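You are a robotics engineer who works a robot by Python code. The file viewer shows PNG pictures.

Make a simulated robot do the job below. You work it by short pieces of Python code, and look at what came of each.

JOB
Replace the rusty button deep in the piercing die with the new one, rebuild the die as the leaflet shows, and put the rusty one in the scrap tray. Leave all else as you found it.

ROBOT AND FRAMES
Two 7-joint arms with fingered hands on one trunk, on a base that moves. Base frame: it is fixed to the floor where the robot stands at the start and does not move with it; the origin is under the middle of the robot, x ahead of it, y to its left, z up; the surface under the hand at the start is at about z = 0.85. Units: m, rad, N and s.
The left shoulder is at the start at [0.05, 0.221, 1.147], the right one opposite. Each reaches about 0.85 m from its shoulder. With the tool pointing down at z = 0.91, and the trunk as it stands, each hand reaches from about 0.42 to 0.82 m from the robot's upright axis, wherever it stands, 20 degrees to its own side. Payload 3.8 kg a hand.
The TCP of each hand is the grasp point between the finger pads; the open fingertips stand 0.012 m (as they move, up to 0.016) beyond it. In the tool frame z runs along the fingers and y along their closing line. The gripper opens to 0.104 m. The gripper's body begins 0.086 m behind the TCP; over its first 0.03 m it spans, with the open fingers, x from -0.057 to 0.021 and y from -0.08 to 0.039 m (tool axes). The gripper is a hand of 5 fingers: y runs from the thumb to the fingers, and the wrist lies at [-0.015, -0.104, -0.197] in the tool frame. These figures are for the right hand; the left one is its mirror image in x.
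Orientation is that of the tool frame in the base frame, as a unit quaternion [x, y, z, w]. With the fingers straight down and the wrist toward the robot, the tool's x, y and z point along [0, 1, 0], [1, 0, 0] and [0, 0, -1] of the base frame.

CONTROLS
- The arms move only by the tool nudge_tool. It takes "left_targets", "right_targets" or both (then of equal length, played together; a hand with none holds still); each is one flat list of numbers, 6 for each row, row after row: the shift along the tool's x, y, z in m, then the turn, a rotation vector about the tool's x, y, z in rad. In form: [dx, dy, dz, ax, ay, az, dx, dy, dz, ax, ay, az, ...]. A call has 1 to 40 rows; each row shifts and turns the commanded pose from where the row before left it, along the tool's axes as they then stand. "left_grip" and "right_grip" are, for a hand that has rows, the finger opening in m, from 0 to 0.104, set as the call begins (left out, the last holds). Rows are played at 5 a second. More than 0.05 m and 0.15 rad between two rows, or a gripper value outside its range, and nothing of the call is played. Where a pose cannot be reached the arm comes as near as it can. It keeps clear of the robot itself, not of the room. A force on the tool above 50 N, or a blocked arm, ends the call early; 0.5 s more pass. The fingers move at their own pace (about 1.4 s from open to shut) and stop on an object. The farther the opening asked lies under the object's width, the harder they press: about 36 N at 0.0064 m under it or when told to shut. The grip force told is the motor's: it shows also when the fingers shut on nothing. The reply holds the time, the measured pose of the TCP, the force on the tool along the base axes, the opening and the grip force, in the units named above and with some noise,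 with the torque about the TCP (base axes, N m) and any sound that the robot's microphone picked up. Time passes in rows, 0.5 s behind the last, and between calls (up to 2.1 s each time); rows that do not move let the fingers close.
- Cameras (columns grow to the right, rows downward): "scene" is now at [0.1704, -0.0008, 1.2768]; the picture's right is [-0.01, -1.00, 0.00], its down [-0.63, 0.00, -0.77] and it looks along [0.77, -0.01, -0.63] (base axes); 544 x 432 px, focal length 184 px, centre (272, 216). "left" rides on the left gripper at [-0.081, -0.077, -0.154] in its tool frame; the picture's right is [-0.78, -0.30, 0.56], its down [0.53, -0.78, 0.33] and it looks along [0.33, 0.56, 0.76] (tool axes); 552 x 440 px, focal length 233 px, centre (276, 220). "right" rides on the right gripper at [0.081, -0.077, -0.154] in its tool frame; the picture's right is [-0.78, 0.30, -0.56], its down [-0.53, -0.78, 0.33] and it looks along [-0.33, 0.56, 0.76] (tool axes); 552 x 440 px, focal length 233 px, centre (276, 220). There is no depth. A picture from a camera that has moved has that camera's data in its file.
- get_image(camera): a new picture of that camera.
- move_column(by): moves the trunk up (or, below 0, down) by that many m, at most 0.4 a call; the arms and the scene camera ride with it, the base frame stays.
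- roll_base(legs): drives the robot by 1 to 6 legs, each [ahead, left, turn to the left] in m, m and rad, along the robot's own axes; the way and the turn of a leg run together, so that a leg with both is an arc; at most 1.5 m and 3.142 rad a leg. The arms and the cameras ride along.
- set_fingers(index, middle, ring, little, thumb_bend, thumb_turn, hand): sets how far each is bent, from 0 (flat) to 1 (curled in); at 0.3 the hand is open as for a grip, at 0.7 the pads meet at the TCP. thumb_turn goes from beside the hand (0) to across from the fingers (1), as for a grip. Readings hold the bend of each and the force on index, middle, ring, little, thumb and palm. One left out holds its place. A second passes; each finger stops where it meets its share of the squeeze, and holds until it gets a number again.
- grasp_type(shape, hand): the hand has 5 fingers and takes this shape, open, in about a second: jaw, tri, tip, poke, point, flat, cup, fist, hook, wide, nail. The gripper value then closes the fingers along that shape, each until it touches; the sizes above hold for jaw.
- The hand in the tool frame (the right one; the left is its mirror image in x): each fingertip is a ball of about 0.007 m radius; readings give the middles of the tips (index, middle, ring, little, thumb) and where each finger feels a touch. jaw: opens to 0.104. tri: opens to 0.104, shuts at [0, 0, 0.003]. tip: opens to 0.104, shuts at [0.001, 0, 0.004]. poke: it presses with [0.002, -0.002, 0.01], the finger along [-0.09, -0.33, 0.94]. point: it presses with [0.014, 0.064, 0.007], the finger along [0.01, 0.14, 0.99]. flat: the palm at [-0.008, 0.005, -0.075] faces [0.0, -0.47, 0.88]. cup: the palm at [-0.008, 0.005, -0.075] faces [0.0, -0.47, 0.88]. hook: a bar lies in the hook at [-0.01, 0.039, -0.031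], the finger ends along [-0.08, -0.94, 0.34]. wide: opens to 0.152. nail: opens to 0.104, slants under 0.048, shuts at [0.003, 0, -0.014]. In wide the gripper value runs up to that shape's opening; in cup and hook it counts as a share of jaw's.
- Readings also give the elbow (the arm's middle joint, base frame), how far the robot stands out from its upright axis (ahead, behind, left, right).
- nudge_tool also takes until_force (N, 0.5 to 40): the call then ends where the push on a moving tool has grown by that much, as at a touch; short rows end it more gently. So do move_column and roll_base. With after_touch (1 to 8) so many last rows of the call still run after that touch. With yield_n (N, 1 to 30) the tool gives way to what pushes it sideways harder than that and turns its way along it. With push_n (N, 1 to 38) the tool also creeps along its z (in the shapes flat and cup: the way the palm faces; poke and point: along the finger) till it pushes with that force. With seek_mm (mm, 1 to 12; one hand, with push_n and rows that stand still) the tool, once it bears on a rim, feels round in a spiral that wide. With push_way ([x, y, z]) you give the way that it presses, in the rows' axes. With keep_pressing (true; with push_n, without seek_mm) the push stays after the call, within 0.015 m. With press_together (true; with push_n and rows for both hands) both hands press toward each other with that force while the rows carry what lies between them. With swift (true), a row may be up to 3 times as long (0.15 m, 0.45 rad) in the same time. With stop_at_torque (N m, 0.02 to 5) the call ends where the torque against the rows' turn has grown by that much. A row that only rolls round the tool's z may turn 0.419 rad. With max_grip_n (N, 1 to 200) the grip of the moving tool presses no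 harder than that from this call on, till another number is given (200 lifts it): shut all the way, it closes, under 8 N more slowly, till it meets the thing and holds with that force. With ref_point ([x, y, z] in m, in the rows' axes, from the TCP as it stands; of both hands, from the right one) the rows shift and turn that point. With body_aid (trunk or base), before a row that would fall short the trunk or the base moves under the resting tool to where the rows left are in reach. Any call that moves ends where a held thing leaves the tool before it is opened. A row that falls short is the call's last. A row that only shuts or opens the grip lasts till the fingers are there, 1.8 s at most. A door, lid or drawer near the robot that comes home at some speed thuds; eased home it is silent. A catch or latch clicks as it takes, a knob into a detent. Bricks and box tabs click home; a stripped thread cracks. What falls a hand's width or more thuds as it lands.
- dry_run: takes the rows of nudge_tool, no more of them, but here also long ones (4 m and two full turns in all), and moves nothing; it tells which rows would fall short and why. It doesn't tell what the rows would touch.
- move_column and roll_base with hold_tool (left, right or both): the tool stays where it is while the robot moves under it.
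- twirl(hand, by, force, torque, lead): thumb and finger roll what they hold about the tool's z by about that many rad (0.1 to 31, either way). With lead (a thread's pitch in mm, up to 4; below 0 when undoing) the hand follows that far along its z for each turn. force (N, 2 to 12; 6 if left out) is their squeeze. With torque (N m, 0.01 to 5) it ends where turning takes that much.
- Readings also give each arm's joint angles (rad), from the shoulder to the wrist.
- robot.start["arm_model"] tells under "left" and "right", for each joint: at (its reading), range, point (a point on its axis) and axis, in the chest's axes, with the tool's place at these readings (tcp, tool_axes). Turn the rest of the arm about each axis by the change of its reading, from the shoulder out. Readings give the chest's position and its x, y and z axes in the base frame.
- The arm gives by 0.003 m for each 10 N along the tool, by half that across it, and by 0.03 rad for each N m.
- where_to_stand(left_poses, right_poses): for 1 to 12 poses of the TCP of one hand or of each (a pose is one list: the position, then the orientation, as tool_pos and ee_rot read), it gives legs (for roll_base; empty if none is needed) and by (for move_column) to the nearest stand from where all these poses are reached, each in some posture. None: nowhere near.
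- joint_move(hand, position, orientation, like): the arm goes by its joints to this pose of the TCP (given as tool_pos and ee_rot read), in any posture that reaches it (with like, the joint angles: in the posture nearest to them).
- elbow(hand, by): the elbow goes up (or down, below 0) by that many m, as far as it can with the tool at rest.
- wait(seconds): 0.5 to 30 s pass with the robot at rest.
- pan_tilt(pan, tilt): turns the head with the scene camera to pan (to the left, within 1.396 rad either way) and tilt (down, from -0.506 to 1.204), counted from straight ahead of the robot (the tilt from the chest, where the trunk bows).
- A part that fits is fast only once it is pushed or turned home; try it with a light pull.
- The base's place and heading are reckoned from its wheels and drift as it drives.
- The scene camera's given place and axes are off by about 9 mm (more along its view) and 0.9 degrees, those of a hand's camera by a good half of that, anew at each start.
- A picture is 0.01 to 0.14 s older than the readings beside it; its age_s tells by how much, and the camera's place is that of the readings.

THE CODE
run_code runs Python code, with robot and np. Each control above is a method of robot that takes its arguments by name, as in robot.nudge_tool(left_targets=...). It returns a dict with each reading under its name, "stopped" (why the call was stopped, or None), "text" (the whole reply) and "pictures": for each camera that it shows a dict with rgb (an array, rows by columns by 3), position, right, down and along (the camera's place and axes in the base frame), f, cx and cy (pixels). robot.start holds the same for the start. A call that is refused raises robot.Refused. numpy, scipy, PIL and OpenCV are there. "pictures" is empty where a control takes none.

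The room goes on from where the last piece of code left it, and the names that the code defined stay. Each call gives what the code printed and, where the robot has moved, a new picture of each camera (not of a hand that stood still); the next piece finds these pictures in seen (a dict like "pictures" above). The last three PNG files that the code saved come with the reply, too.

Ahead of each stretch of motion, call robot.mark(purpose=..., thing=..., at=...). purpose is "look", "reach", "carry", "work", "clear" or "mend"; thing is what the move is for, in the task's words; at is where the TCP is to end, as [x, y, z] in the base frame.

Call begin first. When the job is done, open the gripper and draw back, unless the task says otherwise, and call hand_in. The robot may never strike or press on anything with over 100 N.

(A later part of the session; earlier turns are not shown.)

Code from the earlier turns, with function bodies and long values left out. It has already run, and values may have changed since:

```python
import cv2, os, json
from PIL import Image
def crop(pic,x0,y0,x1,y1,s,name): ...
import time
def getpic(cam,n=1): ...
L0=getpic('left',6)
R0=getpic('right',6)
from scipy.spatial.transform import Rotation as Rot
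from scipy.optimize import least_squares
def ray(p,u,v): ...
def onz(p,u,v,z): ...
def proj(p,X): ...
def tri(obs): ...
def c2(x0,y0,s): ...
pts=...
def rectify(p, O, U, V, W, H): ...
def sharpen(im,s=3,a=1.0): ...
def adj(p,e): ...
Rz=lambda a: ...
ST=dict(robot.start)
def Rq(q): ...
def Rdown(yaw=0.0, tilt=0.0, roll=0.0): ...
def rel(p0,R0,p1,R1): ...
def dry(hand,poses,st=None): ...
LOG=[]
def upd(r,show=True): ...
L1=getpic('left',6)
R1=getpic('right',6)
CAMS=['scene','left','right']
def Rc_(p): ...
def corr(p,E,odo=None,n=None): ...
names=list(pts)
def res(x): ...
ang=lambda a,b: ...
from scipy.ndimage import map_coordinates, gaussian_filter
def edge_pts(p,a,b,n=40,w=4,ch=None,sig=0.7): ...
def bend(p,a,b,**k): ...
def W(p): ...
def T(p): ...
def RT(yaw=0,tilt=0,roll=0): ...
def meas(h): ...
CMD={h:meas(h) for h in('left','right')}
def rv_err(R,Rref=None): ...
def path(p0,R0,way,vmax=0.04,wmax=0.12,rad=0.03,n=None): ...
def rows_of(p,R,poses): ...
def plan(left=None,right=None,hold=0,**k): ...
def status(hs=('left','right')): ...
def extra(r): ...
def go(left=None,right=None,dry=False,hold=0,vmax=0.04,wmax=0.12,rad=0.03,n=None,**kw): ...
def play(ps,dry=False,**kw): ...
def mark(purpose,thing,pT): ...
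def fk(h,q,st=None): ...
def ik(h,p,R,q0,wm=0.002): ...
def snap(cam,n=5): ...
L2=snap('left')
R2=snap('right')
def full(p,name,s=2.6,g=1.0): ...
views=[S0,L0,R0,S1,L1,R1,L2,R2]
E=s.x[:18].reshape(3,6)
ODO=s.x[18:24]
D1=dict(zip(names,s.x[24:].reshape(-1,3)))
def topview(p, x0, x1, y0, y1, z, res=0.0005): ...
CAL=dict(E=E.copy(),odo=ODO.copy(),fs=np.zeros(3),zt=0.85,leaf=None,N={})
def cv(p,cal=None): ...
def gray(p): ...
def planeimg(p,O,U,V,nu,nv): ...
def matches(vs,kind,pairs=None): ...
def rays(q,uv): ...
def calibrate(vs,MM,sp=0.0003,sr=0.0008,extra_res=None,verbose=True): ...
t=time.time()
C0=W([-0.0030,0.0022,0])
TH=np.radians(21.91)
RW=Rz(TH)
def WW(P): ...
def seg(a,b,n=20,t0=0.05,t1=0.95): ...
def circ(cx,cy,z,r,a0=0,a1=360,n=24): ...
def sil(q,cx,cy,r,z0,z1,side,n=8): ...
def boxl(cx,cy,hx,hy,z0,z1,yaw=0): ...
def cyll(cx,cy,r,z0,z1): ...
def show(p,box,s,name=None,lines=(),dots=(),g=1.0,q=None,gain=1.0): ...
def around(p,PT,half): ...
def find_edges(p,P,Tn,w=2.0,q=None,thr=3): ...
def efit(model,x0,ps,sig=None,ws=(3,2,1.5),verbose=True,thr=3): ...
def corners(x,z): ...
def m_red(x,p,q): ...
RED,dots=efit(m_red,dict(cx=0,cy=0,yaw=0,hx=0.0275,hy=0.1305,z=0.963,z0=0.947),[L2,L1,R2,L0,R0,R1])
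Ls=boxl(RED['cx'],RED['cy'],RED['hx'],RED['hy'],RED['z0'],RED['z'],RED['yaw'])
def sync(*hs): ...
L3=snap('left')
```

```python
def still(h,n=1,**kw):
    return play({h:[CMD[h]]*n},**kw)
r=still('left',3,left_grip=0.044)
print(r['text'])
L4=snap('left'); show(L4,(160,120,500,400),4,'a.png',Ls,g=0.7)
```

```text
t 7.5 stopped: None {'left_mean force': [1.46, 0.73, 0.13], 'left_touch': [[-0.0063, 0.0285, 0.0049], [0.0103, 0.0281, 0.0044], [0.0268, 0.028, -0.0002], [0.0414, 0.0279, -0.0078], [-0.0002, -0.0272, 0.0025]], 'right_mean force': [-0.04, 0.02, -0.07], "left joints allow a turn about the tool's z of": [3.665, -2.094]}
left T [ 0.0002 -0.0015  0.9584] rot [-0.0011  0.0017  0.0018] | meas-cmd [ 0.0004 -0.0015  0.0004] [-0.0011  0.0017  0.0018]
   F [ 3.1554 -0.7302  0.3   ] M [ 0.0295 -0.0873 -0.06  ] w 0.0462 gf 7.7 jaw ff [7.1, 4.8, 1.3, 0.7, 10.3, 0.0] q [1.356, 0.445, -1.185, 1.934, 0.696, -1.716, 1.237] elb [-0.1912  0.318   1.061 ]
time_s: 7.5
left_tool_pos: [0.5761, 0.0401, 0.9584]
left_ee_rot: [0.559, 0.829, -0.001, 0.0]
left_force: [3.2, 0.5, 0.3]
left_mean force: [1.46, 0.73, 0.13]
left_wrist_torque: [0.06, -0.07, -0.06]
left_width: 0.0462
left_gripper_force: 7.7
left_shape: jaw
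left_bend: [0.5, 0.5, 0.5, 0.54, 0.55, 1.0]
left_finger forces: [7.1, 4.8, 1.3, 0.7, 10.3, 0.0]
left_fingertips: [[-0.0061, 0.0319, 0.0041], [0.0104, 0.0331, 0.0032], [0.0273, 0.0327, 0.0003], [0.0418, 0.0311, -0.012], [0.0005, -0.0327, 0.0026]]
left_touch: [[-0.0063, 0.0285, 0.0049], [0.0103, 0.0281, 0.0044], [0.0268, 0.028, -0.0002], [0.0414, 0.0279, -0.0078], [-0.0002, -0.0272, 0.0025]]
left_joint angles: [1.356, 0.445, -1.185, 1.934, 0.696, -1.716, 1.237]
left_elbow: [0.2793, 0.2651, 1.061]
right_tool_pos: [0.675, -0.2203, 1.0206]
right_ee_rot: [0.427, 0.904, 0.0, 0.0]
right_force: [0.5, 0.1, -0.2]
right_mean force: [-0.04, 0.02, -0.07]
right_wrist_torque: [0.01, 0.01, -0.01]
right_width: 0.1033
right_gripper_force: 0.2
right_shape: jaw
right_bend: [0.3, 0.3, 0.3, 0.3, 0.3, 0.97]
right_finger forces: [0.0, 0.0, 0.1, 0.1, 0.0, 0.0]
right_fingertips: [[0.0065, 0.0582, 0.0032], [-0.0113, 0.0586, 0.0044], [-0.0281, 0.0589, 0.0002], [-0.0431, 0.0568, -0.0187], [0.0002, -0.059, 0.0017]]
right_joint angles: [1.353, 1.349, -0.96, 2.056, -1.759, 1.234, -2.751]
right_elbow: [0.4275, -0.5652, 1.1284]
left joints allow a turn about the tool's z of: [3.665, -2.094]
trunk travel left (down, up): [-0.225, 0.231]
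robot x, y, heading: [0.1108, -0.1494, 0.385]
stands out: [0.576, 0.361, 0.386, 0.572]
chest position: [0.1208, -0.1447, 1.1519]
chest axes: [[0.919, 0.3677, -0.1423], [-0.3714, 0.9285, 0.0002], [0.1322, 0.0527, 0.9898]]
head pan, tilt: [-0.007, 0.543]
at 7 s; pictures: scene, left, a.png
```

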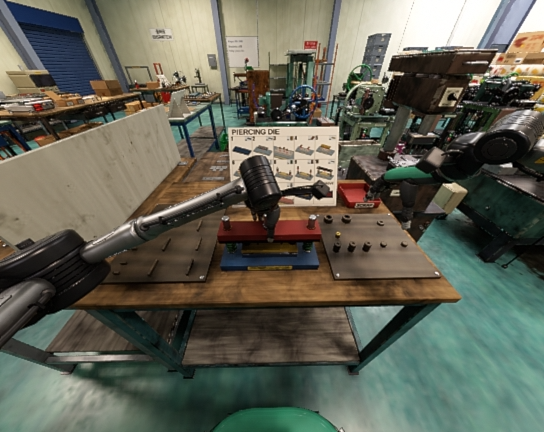

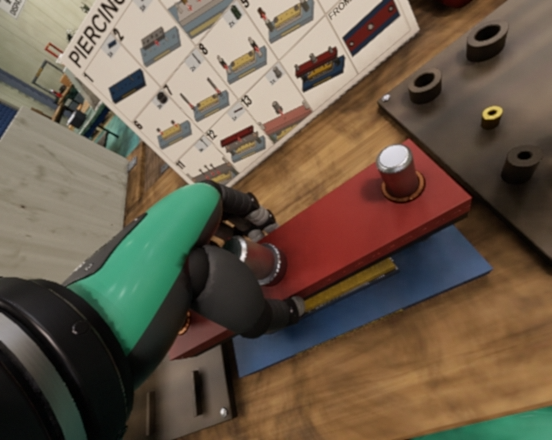

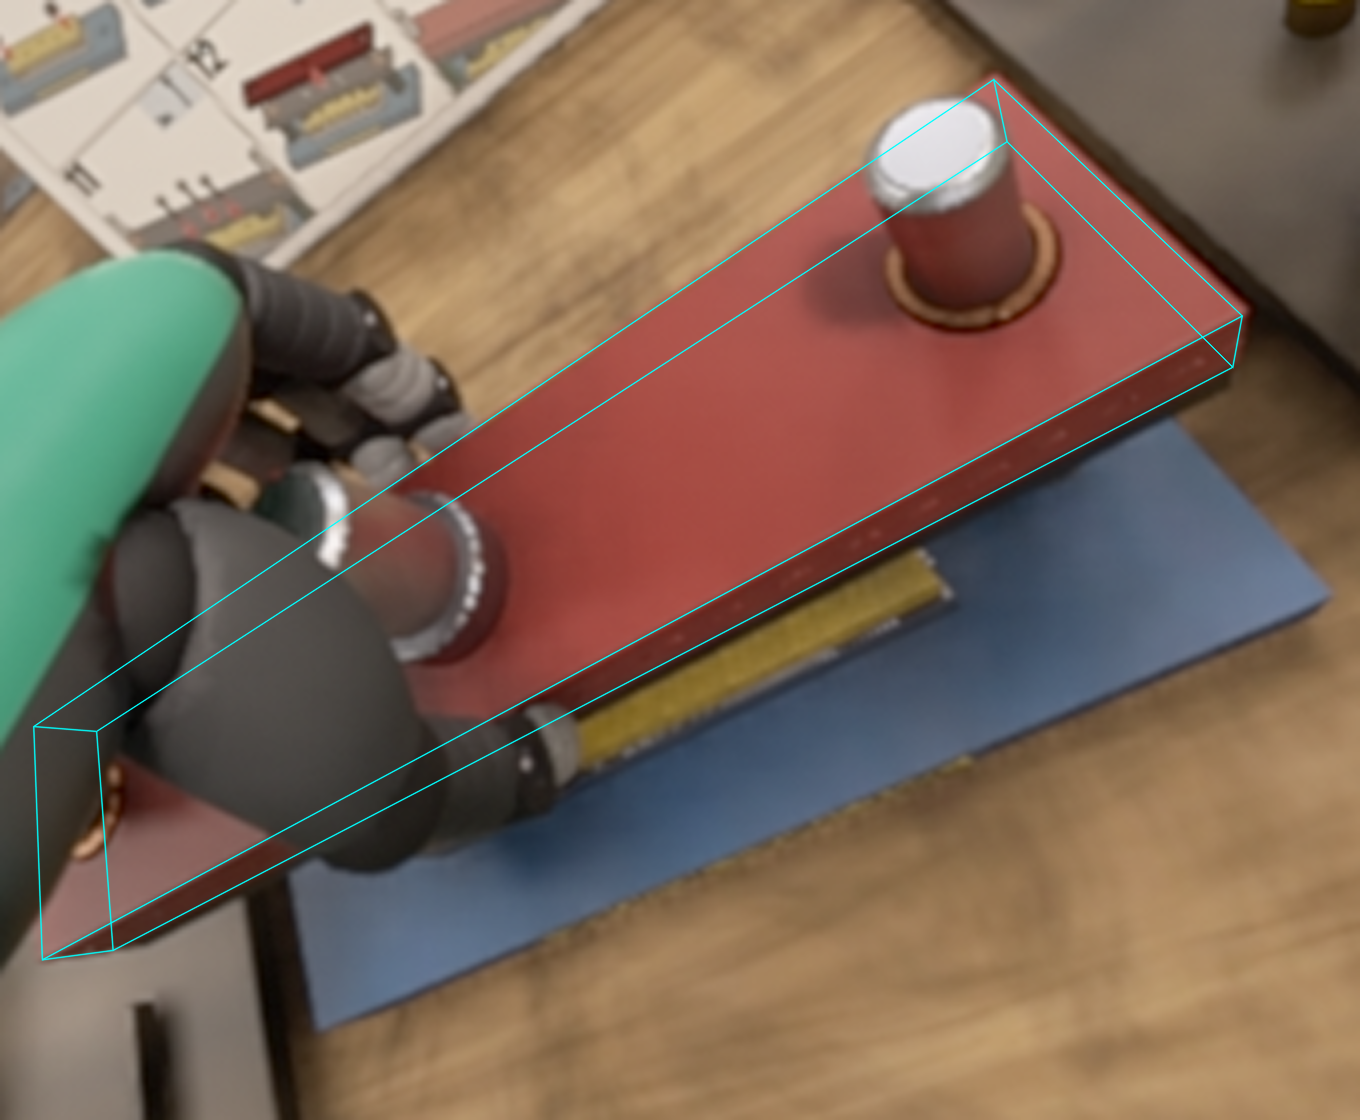

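```python
def fing(h): print('tips',ST[h+'_fingertips'],'touch',LOG[-1].get(h+'_touch'),'bend',ST[h+'_bend'])
r=still('left',3,left_grip=0.0); fing('left')
L5=snap('left'); show(L5,(160,120,500,400),4,'a.png',Ls,g=0.7)
```

```text
t 8.4 stopped: None {'left_mean force': [2.94, 0.96, 0.16], 'left_touch': [[-0.0047, 0.0277, 0.0041], [0.0111, 0.0271, 0.0041], [0.0277, 0.0282, -0.0001], [0.0413, 0.0271, -0.0085], [0.0002, -0.028, 0.0024]], 'right_mean force': [-0.03, 0.11, -0.08], "left joints allow a turn about the tool's z of": [3.665, -2.094]}
left T [-0.0002 -0.0016  0.9584] rot [-0.0011  0.0017 -0.0026] | meas-cmd [ 0.     -0.0016  0.0004] [-0.0011  0.0017 -0.0026]
   F [3.0466 0.607  0.5   ] M [ 0.0259 -0.0428 -0.23  ] w 0.0416 gf 36.0 jaw ff [19.6, 11.9, 4.7, 1.6, 34.4, 0.0] q [1.356, 0.447, -1.185, 1.934, 0.698, -1.714, 1.234] elb [-0.1898  0.3173  1.0623]
tips [[-0.0061, 0.0319, 0.0041], [0.0112, 0.0321, 0.0037], [0.0283, 0.0325, -0.0003], [0.0421, 0.0292, -0.0121], [0.0002, -0.0318, 0.0034]] touch [[-0.0047, 0.0277, 0.0041], [0.0111, 0.0271, 0.0041], [0.0277, 0.0282, -0.0001], [0.0413, 0.0271, -0.0085], [0.0002, -0.028, 0.0024]] bend [0.51, 0.51, 0.51, 0.55, 0.55, 1.0]
at 8 s; pictures: scene, left, a.png
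```

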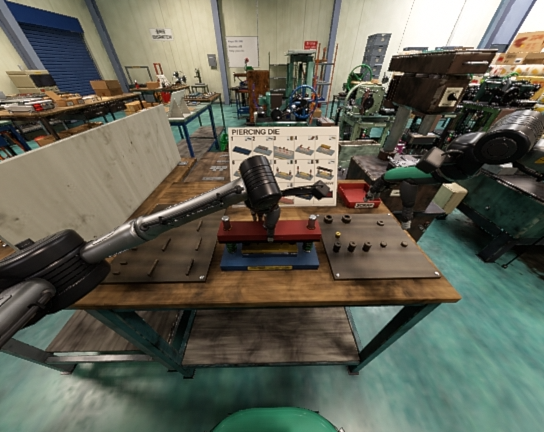

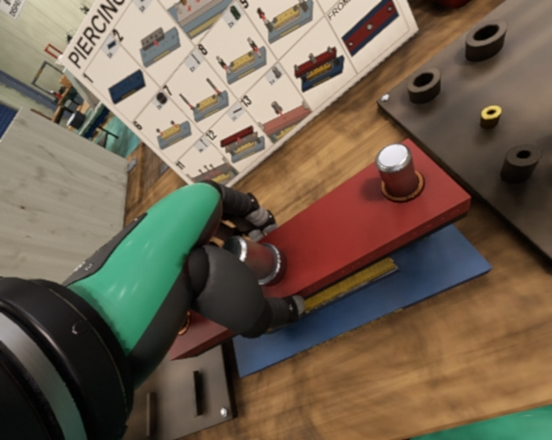

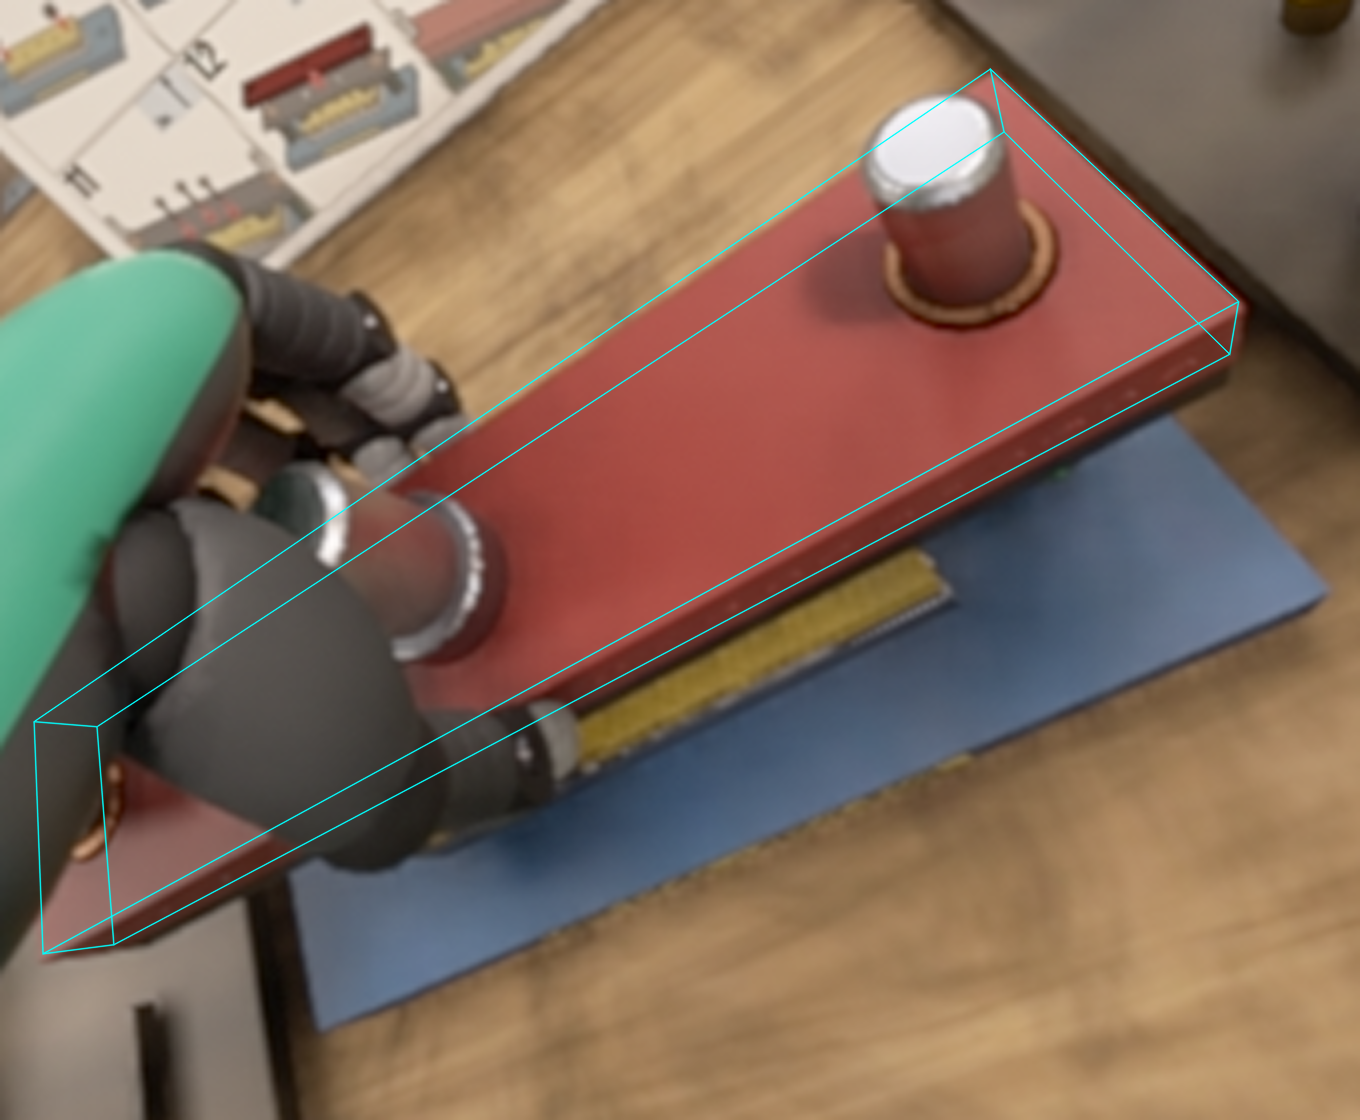

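```python
GRIP={'shoe':(meas('left'),CMD['left'])}
mark('carry','top shoe',[0.19,0.313,0.88])
p,R=CMD['left']
r=play({'left':[(p+[0,0,0.004*i],R) for i in range(1,5)]+[(p+[0,0,0.016],R)]*2},until_force=32); fing('left')
L6=snap('left'); R6=snap('right'); show(L6,(160,120,500,400),4,'a.png',g=0.7); show(R6,(0,0,200,240),5,'b.png',Ls,g=0.7)
```

```text
t 10.0 stopped: None {'left_mean force': [2.16, 0.15, -9.44], 'left_touch': [[-0.0062, 0.0279, 0.0043], [0.0102, 0.0277, 0.0036], [0.0266, 0.028, -0.0002], [0.0444, 0.027, -0.0058], [-0.0007, -0.0272, 0.0024]], 'right_mean force': [0.09, 0.1, 0.0], "left joints allow a turn about the tool's z of": [3.665, -2.094]}
left T [0.0008 0.0002 0.9725] rot [-0.0072 -0.     -0.0026] | meas-cmd [ 0.001   0.0002 -0.0015] [-0.0072 -0.     -0.0026]
   F [ 1.5591 -0.4115 -9.4   ] M [-0.0761 -0.0017 -0.2   ] w 0.04 gf 35.7 jaw ff [18.4, 10.8, 4.5, 2.0, 34.4, 0.1] q [1.37, 0.443, -1.159, 1.936, 0.719, -1.733, 1.229] elb [-0.1837  0.3179  1.0678]
tips [[-0.0044, 0.0323, 0.0039], [0.0112, 0.0321, 0.0037], [0.0265, 0.032, 0.0], [0.0416, 0.026, -0.0113], [0.0, -0.0323, 0.0032]] touch [[-0.0062, 0.0279, 0.0043], [0.0102, 0.0277, 0.0036], [0.0266, 0.028, -0.0002], [0.0444, 0.027, -0.0058], [-0.0007, -0.0272, 0.0024]] bend [0.51, 0.51, 0.51, 0.57, 0.55, 1.0]
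at 10 s; pictures: scene, left, a.png, b.png
```

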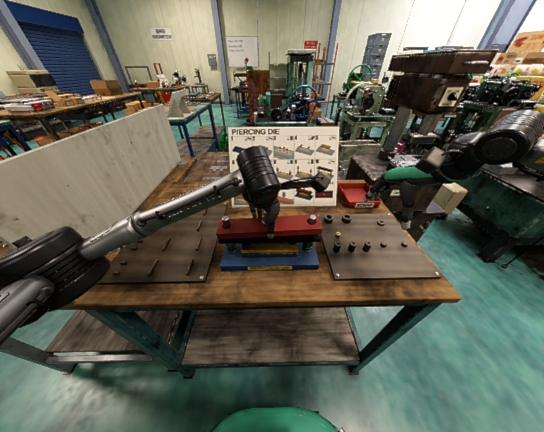

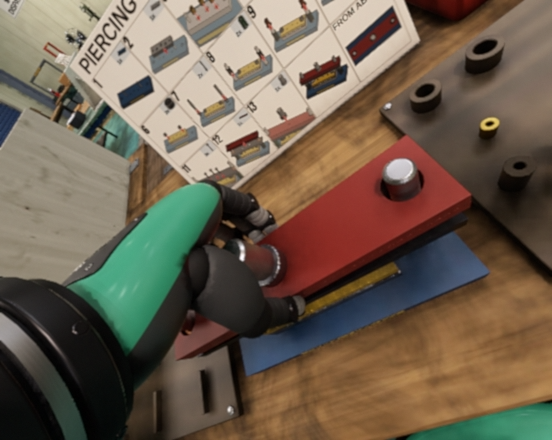

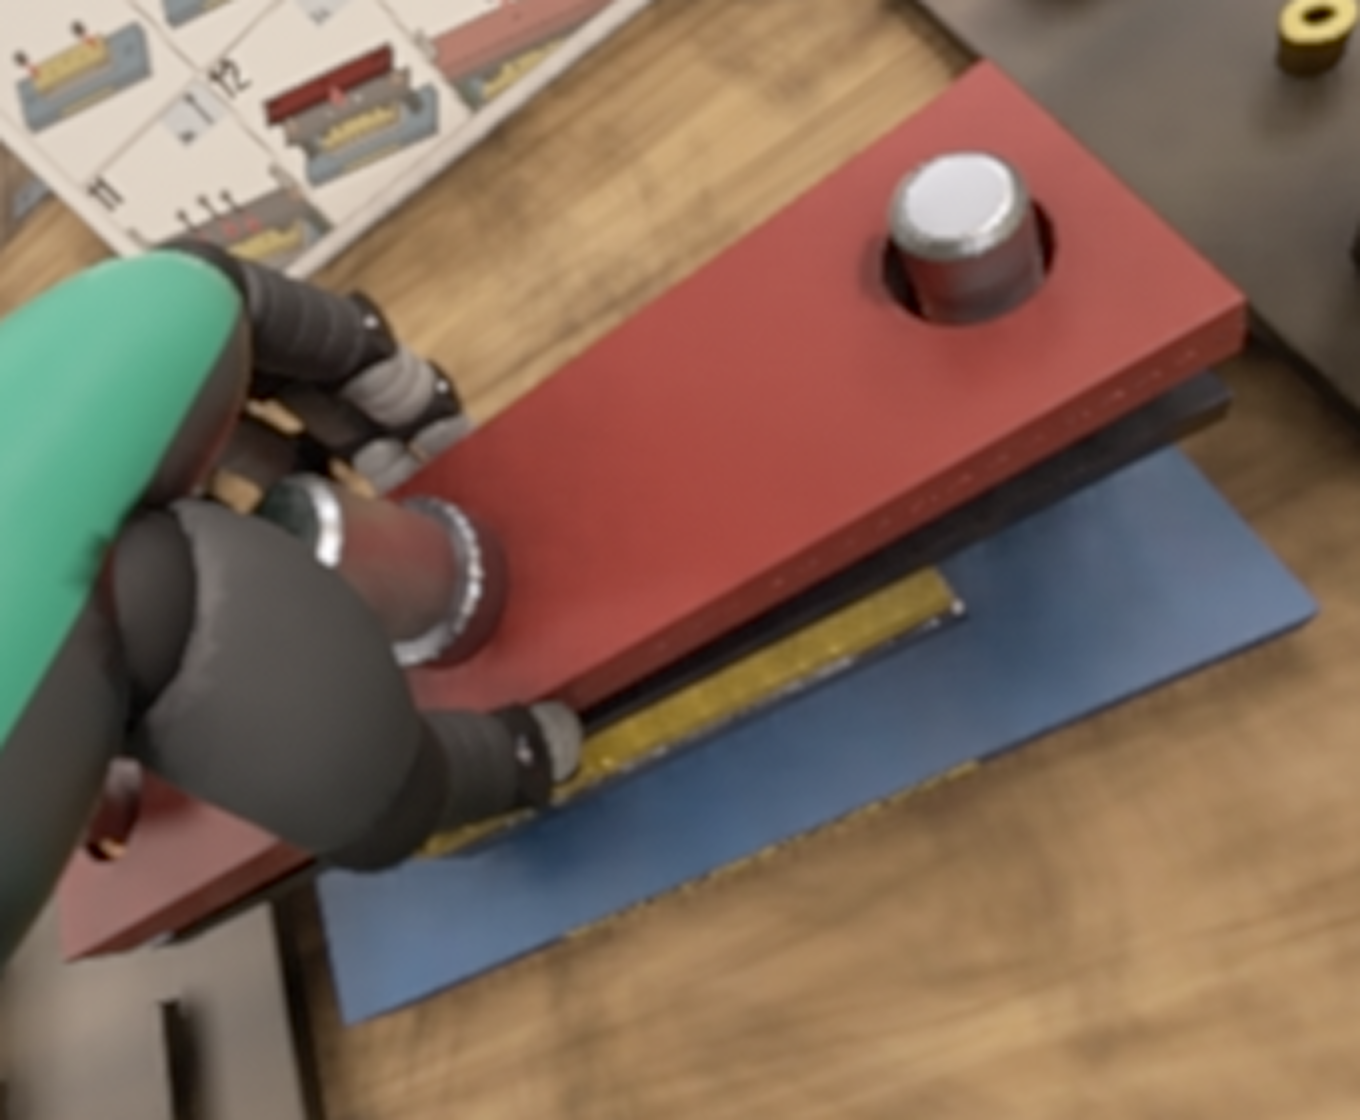

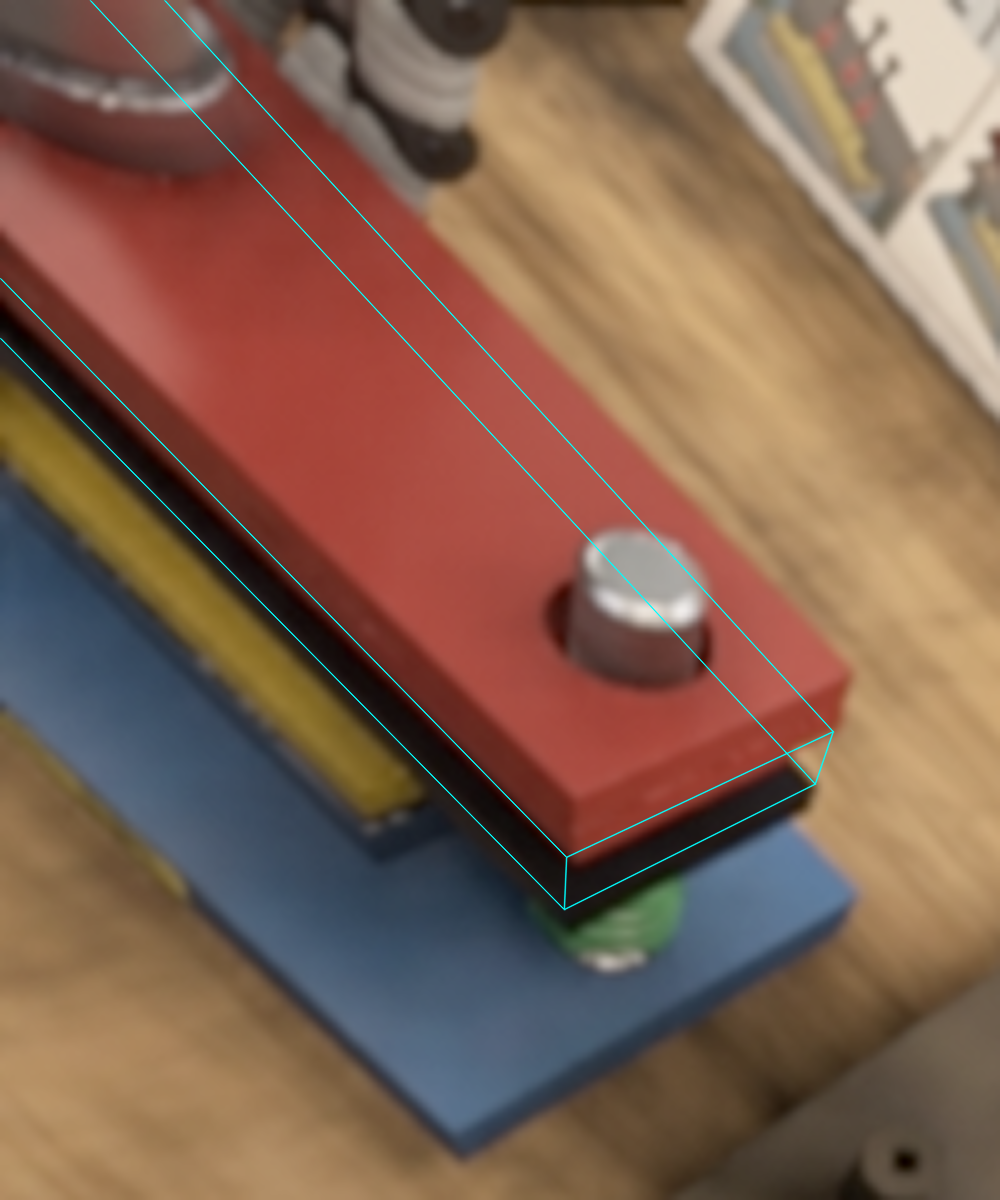

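```python
REF=[L0,L1,L2,R1,R2]
def localize(p,refs=None,sp=0.0006,sr=0.0025,verbose=True):
    refs=[v for v in (refs or REF) if v is not p]
    for it in range(2):
        MM=matches(refs+[p],'table',pairs=lambda a,b:a is p)+matches(refs+[p],'leaf',pairs=lambda a,b:a is p)
        if not MM: print('no matches'); return
        UA=np.array([m[2] for m in MM]);M=np.array([m[4] for m in MM]);N=np.array([[0,0,1/CAL['zt']] if m[5]=='table' else CAL['leaf'] for m in MM])
        XB=[]
        Qr={id(v):cv(v) for v in refs}
        for m,n in zip(MM,N):
            o,d=ray(Qr[id(m[1])],*m[3]); XB.append(o+d*(1-n@o)/(n@d))
        XB=np.array(XB); nt=sum(m[5]=='table' for m in MM)
        wt=np.array([min(1,np.sqrt(150/max(1,(nt if m[5]=='table' else len(MM)-nt)))) for m in MM])*2
        def f(x):
            CAL['N'][id(p)]=x; q=cv(p); d=rays(q,UA); X=q['position']+d*((1-N@q['position'])/(d*N).sum(1))[:,None]
            z=(np.einsum('nij,nj->ni',M,X-XB)*wt[:,None]).ravel()
            return np.r_[z/(1+(z/1.5)**2)**0.35,x/([sp]*3+[sr]*3)]
        s=least_squares(f,CAL['N'].get(id(p),np.zeros(6)),x_scale=0.001); CAL['N'][id(p)]=s.x
    if verbose: print('loc',p['cam'],nt,len(MM)-nt,'dpos',RW.T@s.x[:3],'drot',RW.T@s.x[3:],'rms',round(s.fun.std(),2))
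for p in (L3,L4,L5,L6,R6): localize(p)
def xf(x,P,Tn=None,pre=''):
    R=Rot.from_rotvec([x[pre+'rx'],x[pre+'ry'],x[pre+'rz']]).as_matrix(); t=np.array([x[pre+'x'],x[pre+'y'],x[pre+'z']])
    return (P@R.T+t) if Tn is None else (P@R.T+t,Tn@R.T)
def plate_segs(hx,hy,th,spec):
    c={'FL':(-hx,hy,0),'FR':(-hx,-hy,0),'BR':(hx,-hy,0),'BL':(hx,hy,0)}
    c.update({k.lower():(v[0],v[1],-th) for k,v in list(c.items())})
    return [seg(c[a],c[b],n,t0,t1) for a,b,n,t0,t1 in spec]
SPEC_L=[('FL','FR',25,.56,.98),('FL','FR',10,.04,.3),('FR','BR',12,.05,.95),('BR','BL',15,.15,.42),('FL','BL',4,.03,.2),('fl','fr',10,.6,.98)]
SPEC_R=[('FR','BR',10,.05,.95),('BR','BL',12,.15,.38),('FL','FR',20,.62,.98),('fr','br',8,.05,.95)]
def m_shoe(x,p,q):
    L=plate_segs(RED['hx'],RED['hy'],RED['z']-RED['z0'],SPEC_L if p['cam']=='left' else SPEC_R)
    return [xf(x,*l) for l in L]
def shoe_lines(x): return [xf(x,l) for l in boxl(0,0,RED['hx'],RED['hy'],RED['z0']-RED['z'],0)+cyll(0,-0.109,0.012,0,0)+cyll(0,0.109,0.012,0,0)]
sg=dict(rx=.1,ry=.1,rz=.1)
for p in (L3,L4,L5): x5,d=efit(m_shoe,dict(x=0,y=0,z=.9646,rx=0,ry=0,rz=0),[p],sg)
x6,d=efit(m_shoe,dict(x=0,y=0,z=.979,rx=-0.03,ry=0,rz=0),[L6,R6],sg,ws=(4,3,2,1.5))
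show(L6,(160,120,500,400),4,'a.png',shoe_lines(x6),d[0],g=0.7); show(R6,(0,0,200,240),5,'b.png',shoe_lines(x6),d[1],g=0.7)
S6=snap('scene'); show(S6,(205,195,335,280),10,'c.png',shoe_lines(x6),g=0.6)
```

```text
loc left 208 517 dpos [ 0.0009  0.0011 -0.0005] drot [-0.0004 -0.0008 -0.0013] rms 0.59
loc left 218 518 dpos [-0.0006  0.0008 -0.0013] drot [-0.0012 -0.0022 -0.0007] rms 0.59
loc left 219 522 dpos [ 0.0006  0.0002 -0.0007] drot [-0.0016 -0.0017 -0.001 ] rms 0.59
loc left 199 551 dpos [ 0.001  -0.0009 -0.0001] drot [-0.0011  0.     -0.0006] rms 0.58
loc right 297 529 dpos [-0.0008  0.001   0.0003] drot [-0.0002 -0.0001 -0.0004] rms 0.48
edges [(72, 76)] med px 0.06 {'x': (0.00013, 9e-05), 'y': (0.00025, 0.00015), 'z': (0.96379, 0.00019), 'rx': (-0.00622, 0.00283), 'ry': (-0.00357, 0.00329), 'rz': (-0.00328, 0.00104)}
edges [(72, 76)] med px 0.05 {'x': (-0.00085, 9e-05), 'y': (6e-05, 0.00016), 'z': (0.96469, 0.0002), 'rx': (0.00682, 0.00294), 'ry': (-0.00448, 0.00322), 'rz': (0.00194, 0.00102)}
edges [(72, 76)] med px 0.08 {'x': (-0.00056, 9e-05), 'y': (0.00033, 0.00015), 'z': (0.96364, 0.00019), 'rx': (-0.00859, 0.00279), 'ry': (-0.00479, 0.0033), 'rz': (-0.0034, 0.00101)}
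edges [(74, 76), (50, 50)] med px 0.1 {'x': (-0.00059, 6e-05), 'y': (0.00114, 4e-05), 'z': (0.97682, 0.0001), 'rx': (-0.04646, 0.00093), 'ry': (-0.01234, 0.00212), 'rz': (0.00342, 0.00056)}
at 10 s; pictures: a.png, b.png, c.png
```

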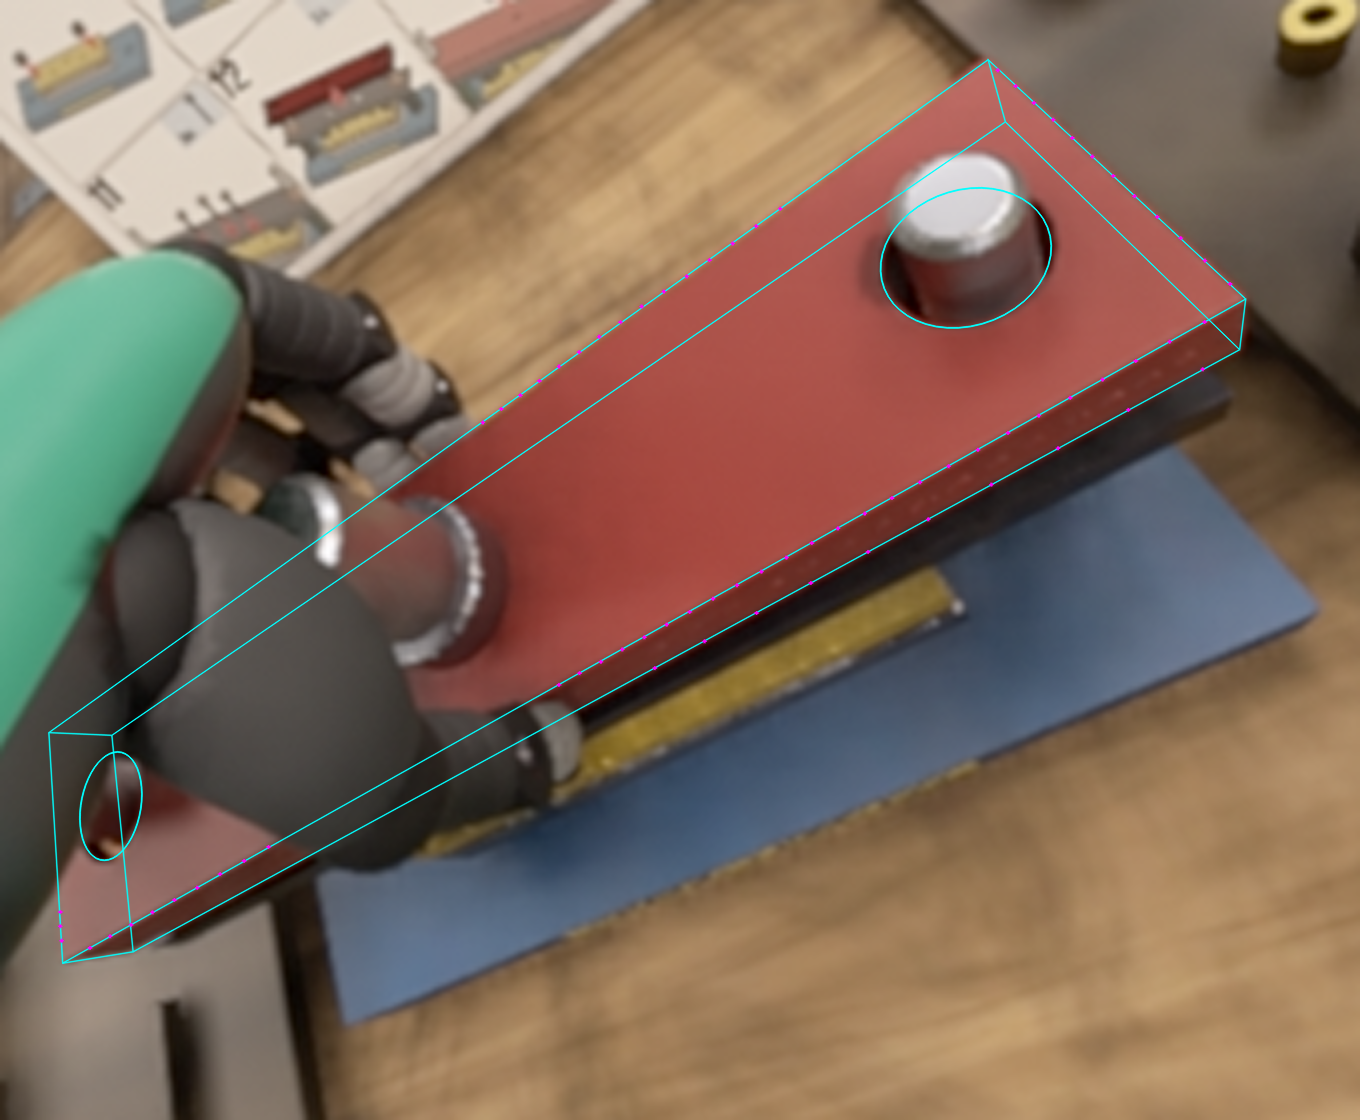

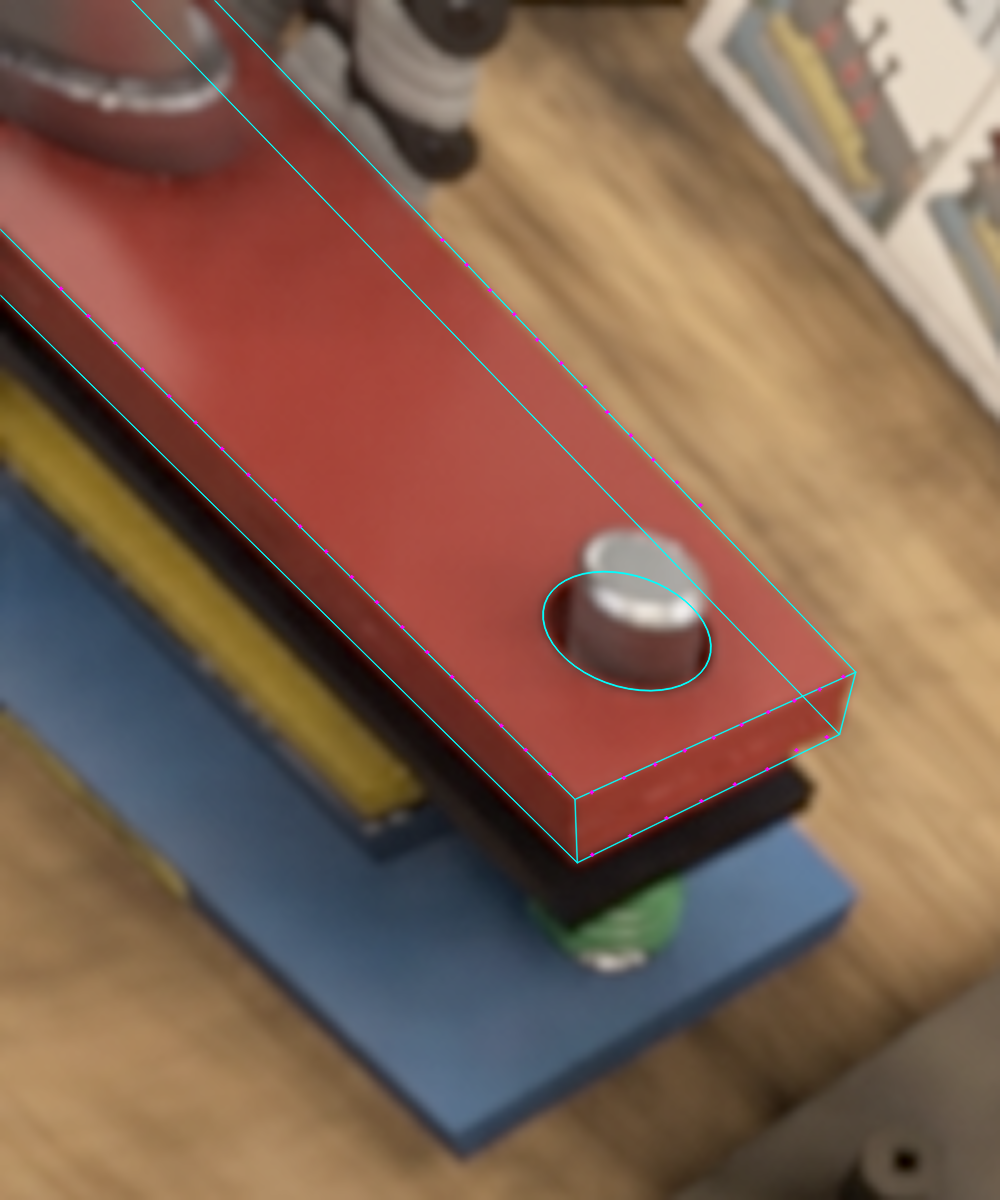

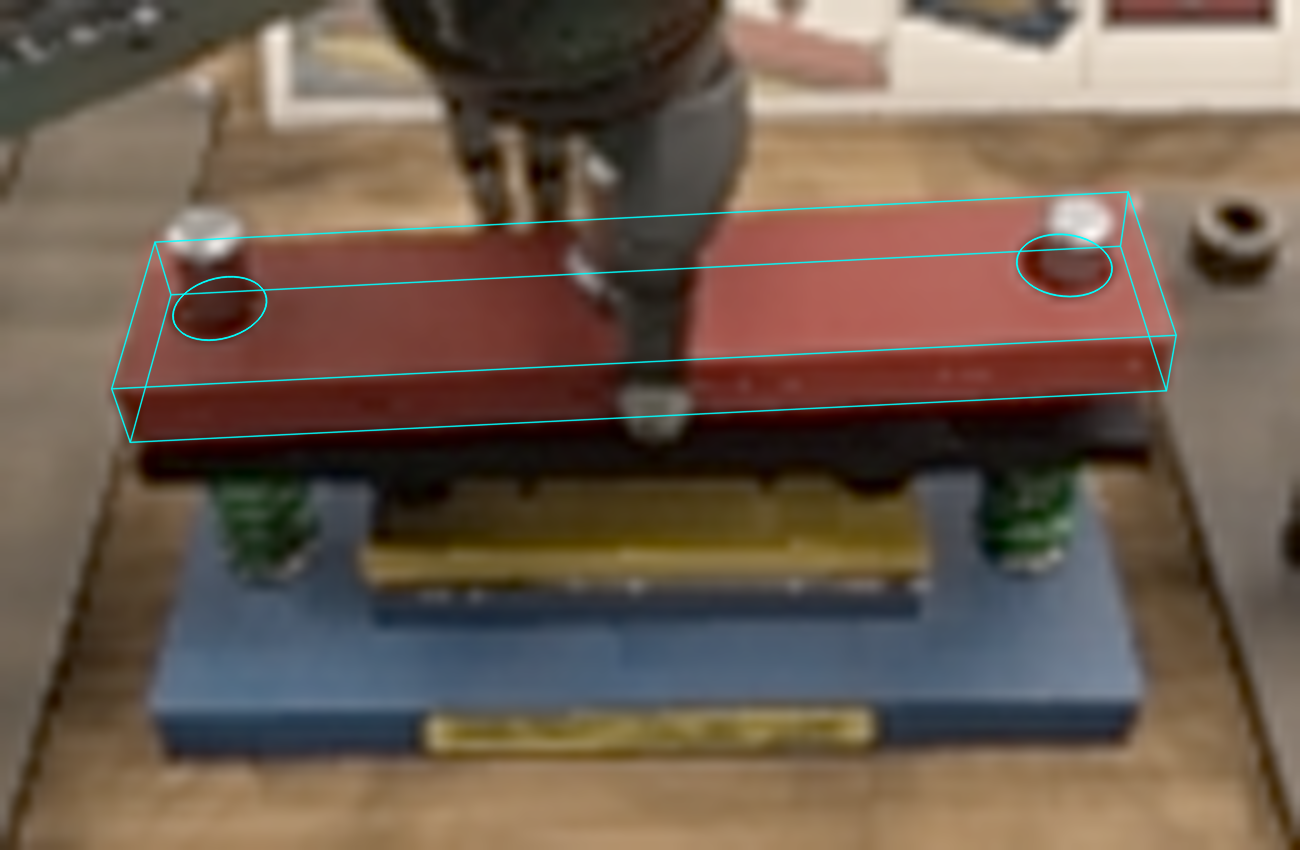

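```python
def Rb(rv): return Rot.from_rotvec(RW@np.array(rv,float)).as_matrix()
p,R=CMD['left']
poses=[(p+[0,0,0.003],Rb([0.02,0,0])@R),(p+[0,0,0.007],Rb([0.042,0,0])@R)]
R1_=poses[-1][1]
poses+=[(p+[0,0,z],R1_) for z in(0.012,0.02,0.03,0.04,0.05,0.06,0.06,0.06)]
r=play({'left':poses},until_force=8); fing('left')
L7=snap('left'); R7=snap('right'); localize(L7); localize(R7)
zz=T(meas('left')[0])[2]+0.0043
x7,d=efit(m_shoe,dict(x=0,y=0,z=zz,rx=0,ry=-0.01,rz=0),[L7,R7],sg,ws=(5,3,2,1.5))
show(L7,(160,120,500,400),4,'a.png',shoe_lines(x7),d[0],g=0.7); show(R7,(0,0,200,240),5,'b.png',shoe_lines(x7),d[1],g=0.7)
S7=snap('scene'); show(S7,(205,180,335,280),10,'c.png',g=0.6)
```

```text
t 13.8 stopped: None {'left_mean force': [0.13, -0.03, -8.72], 'left_touch': [[-0.0063, 0.0278, 0.0042], [0.0114, 0.028, 0.0037], [0.0267, 0.0268, 0.0007], [0.0461, 0.0262, -0.0049], [-0.0006, -0.028, 0.0031]], 'right_mean force': [-0.1, -0.12, -0.16], "left joints allow a turn about the tool's z of": [2.793, -2.094]}
left T [0.0007 0.0005 1.0354] rot [0.0405 0.0008 0.0018] | meas-cmd [0.0009 0.0005 0.0014] [-0.0015  0.0008  0.0019]
   F [-0.5022 -0.4447 -8.    ] M [-0.0501  0.0094  0.    ] w 0.0397 gf 36.0 jaw ff [18.4, 11.4, 5.0, 0.8, 34.7, 0.1] q [1.511, 0.38, -1.115, 1.876, 0.822, -1.854, 1.189] elb [-0.1745  0.2996  1.1059]
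tips [[-0.0068, 0.0322, 0.004], [0.0112, 0.0321, 0.0037], [0.0265, 0.032, 0.0], [0.0424, 0.0245, -0.0117], [0.0, -0.0323, 0.0032]] touch [[-0.0063, 0.0278, 0.0042], [0.0114, 0.028, 0.0037], [0.0267, 0.0268, 0.0007], [0.0461, 0.0262, -0.0049], [-0.0006, -0.028, 0.0031]] bend [0.51, 0.51, 0.51, 0.59, 0.55, 1.0]
loc left 145 649 dpos [ 0.0002 -0.0004 -0.0012] drot [-0.0013 -0.0019 -0.0009] rms 0.55
loc right 133 529 dpos [-0.0009  0.001   0.0003] drot [-0.0003 -0.0002 -0.0005] rms 0.52
edges [(74, 76), (39, 50)] med px 0.11 {'x': (-0.00108, 5e-05), 'y': (0.0003, 4e-05), 'z': (1.03997, 9e-05), 'rx': (0.00326, 0.00076), 'ry': (-0.00581, 0.00209), 'rz': (0.01597, 0.00055)}
at 14 s; pictures: scene, left, a.png, b.png, c.png
```

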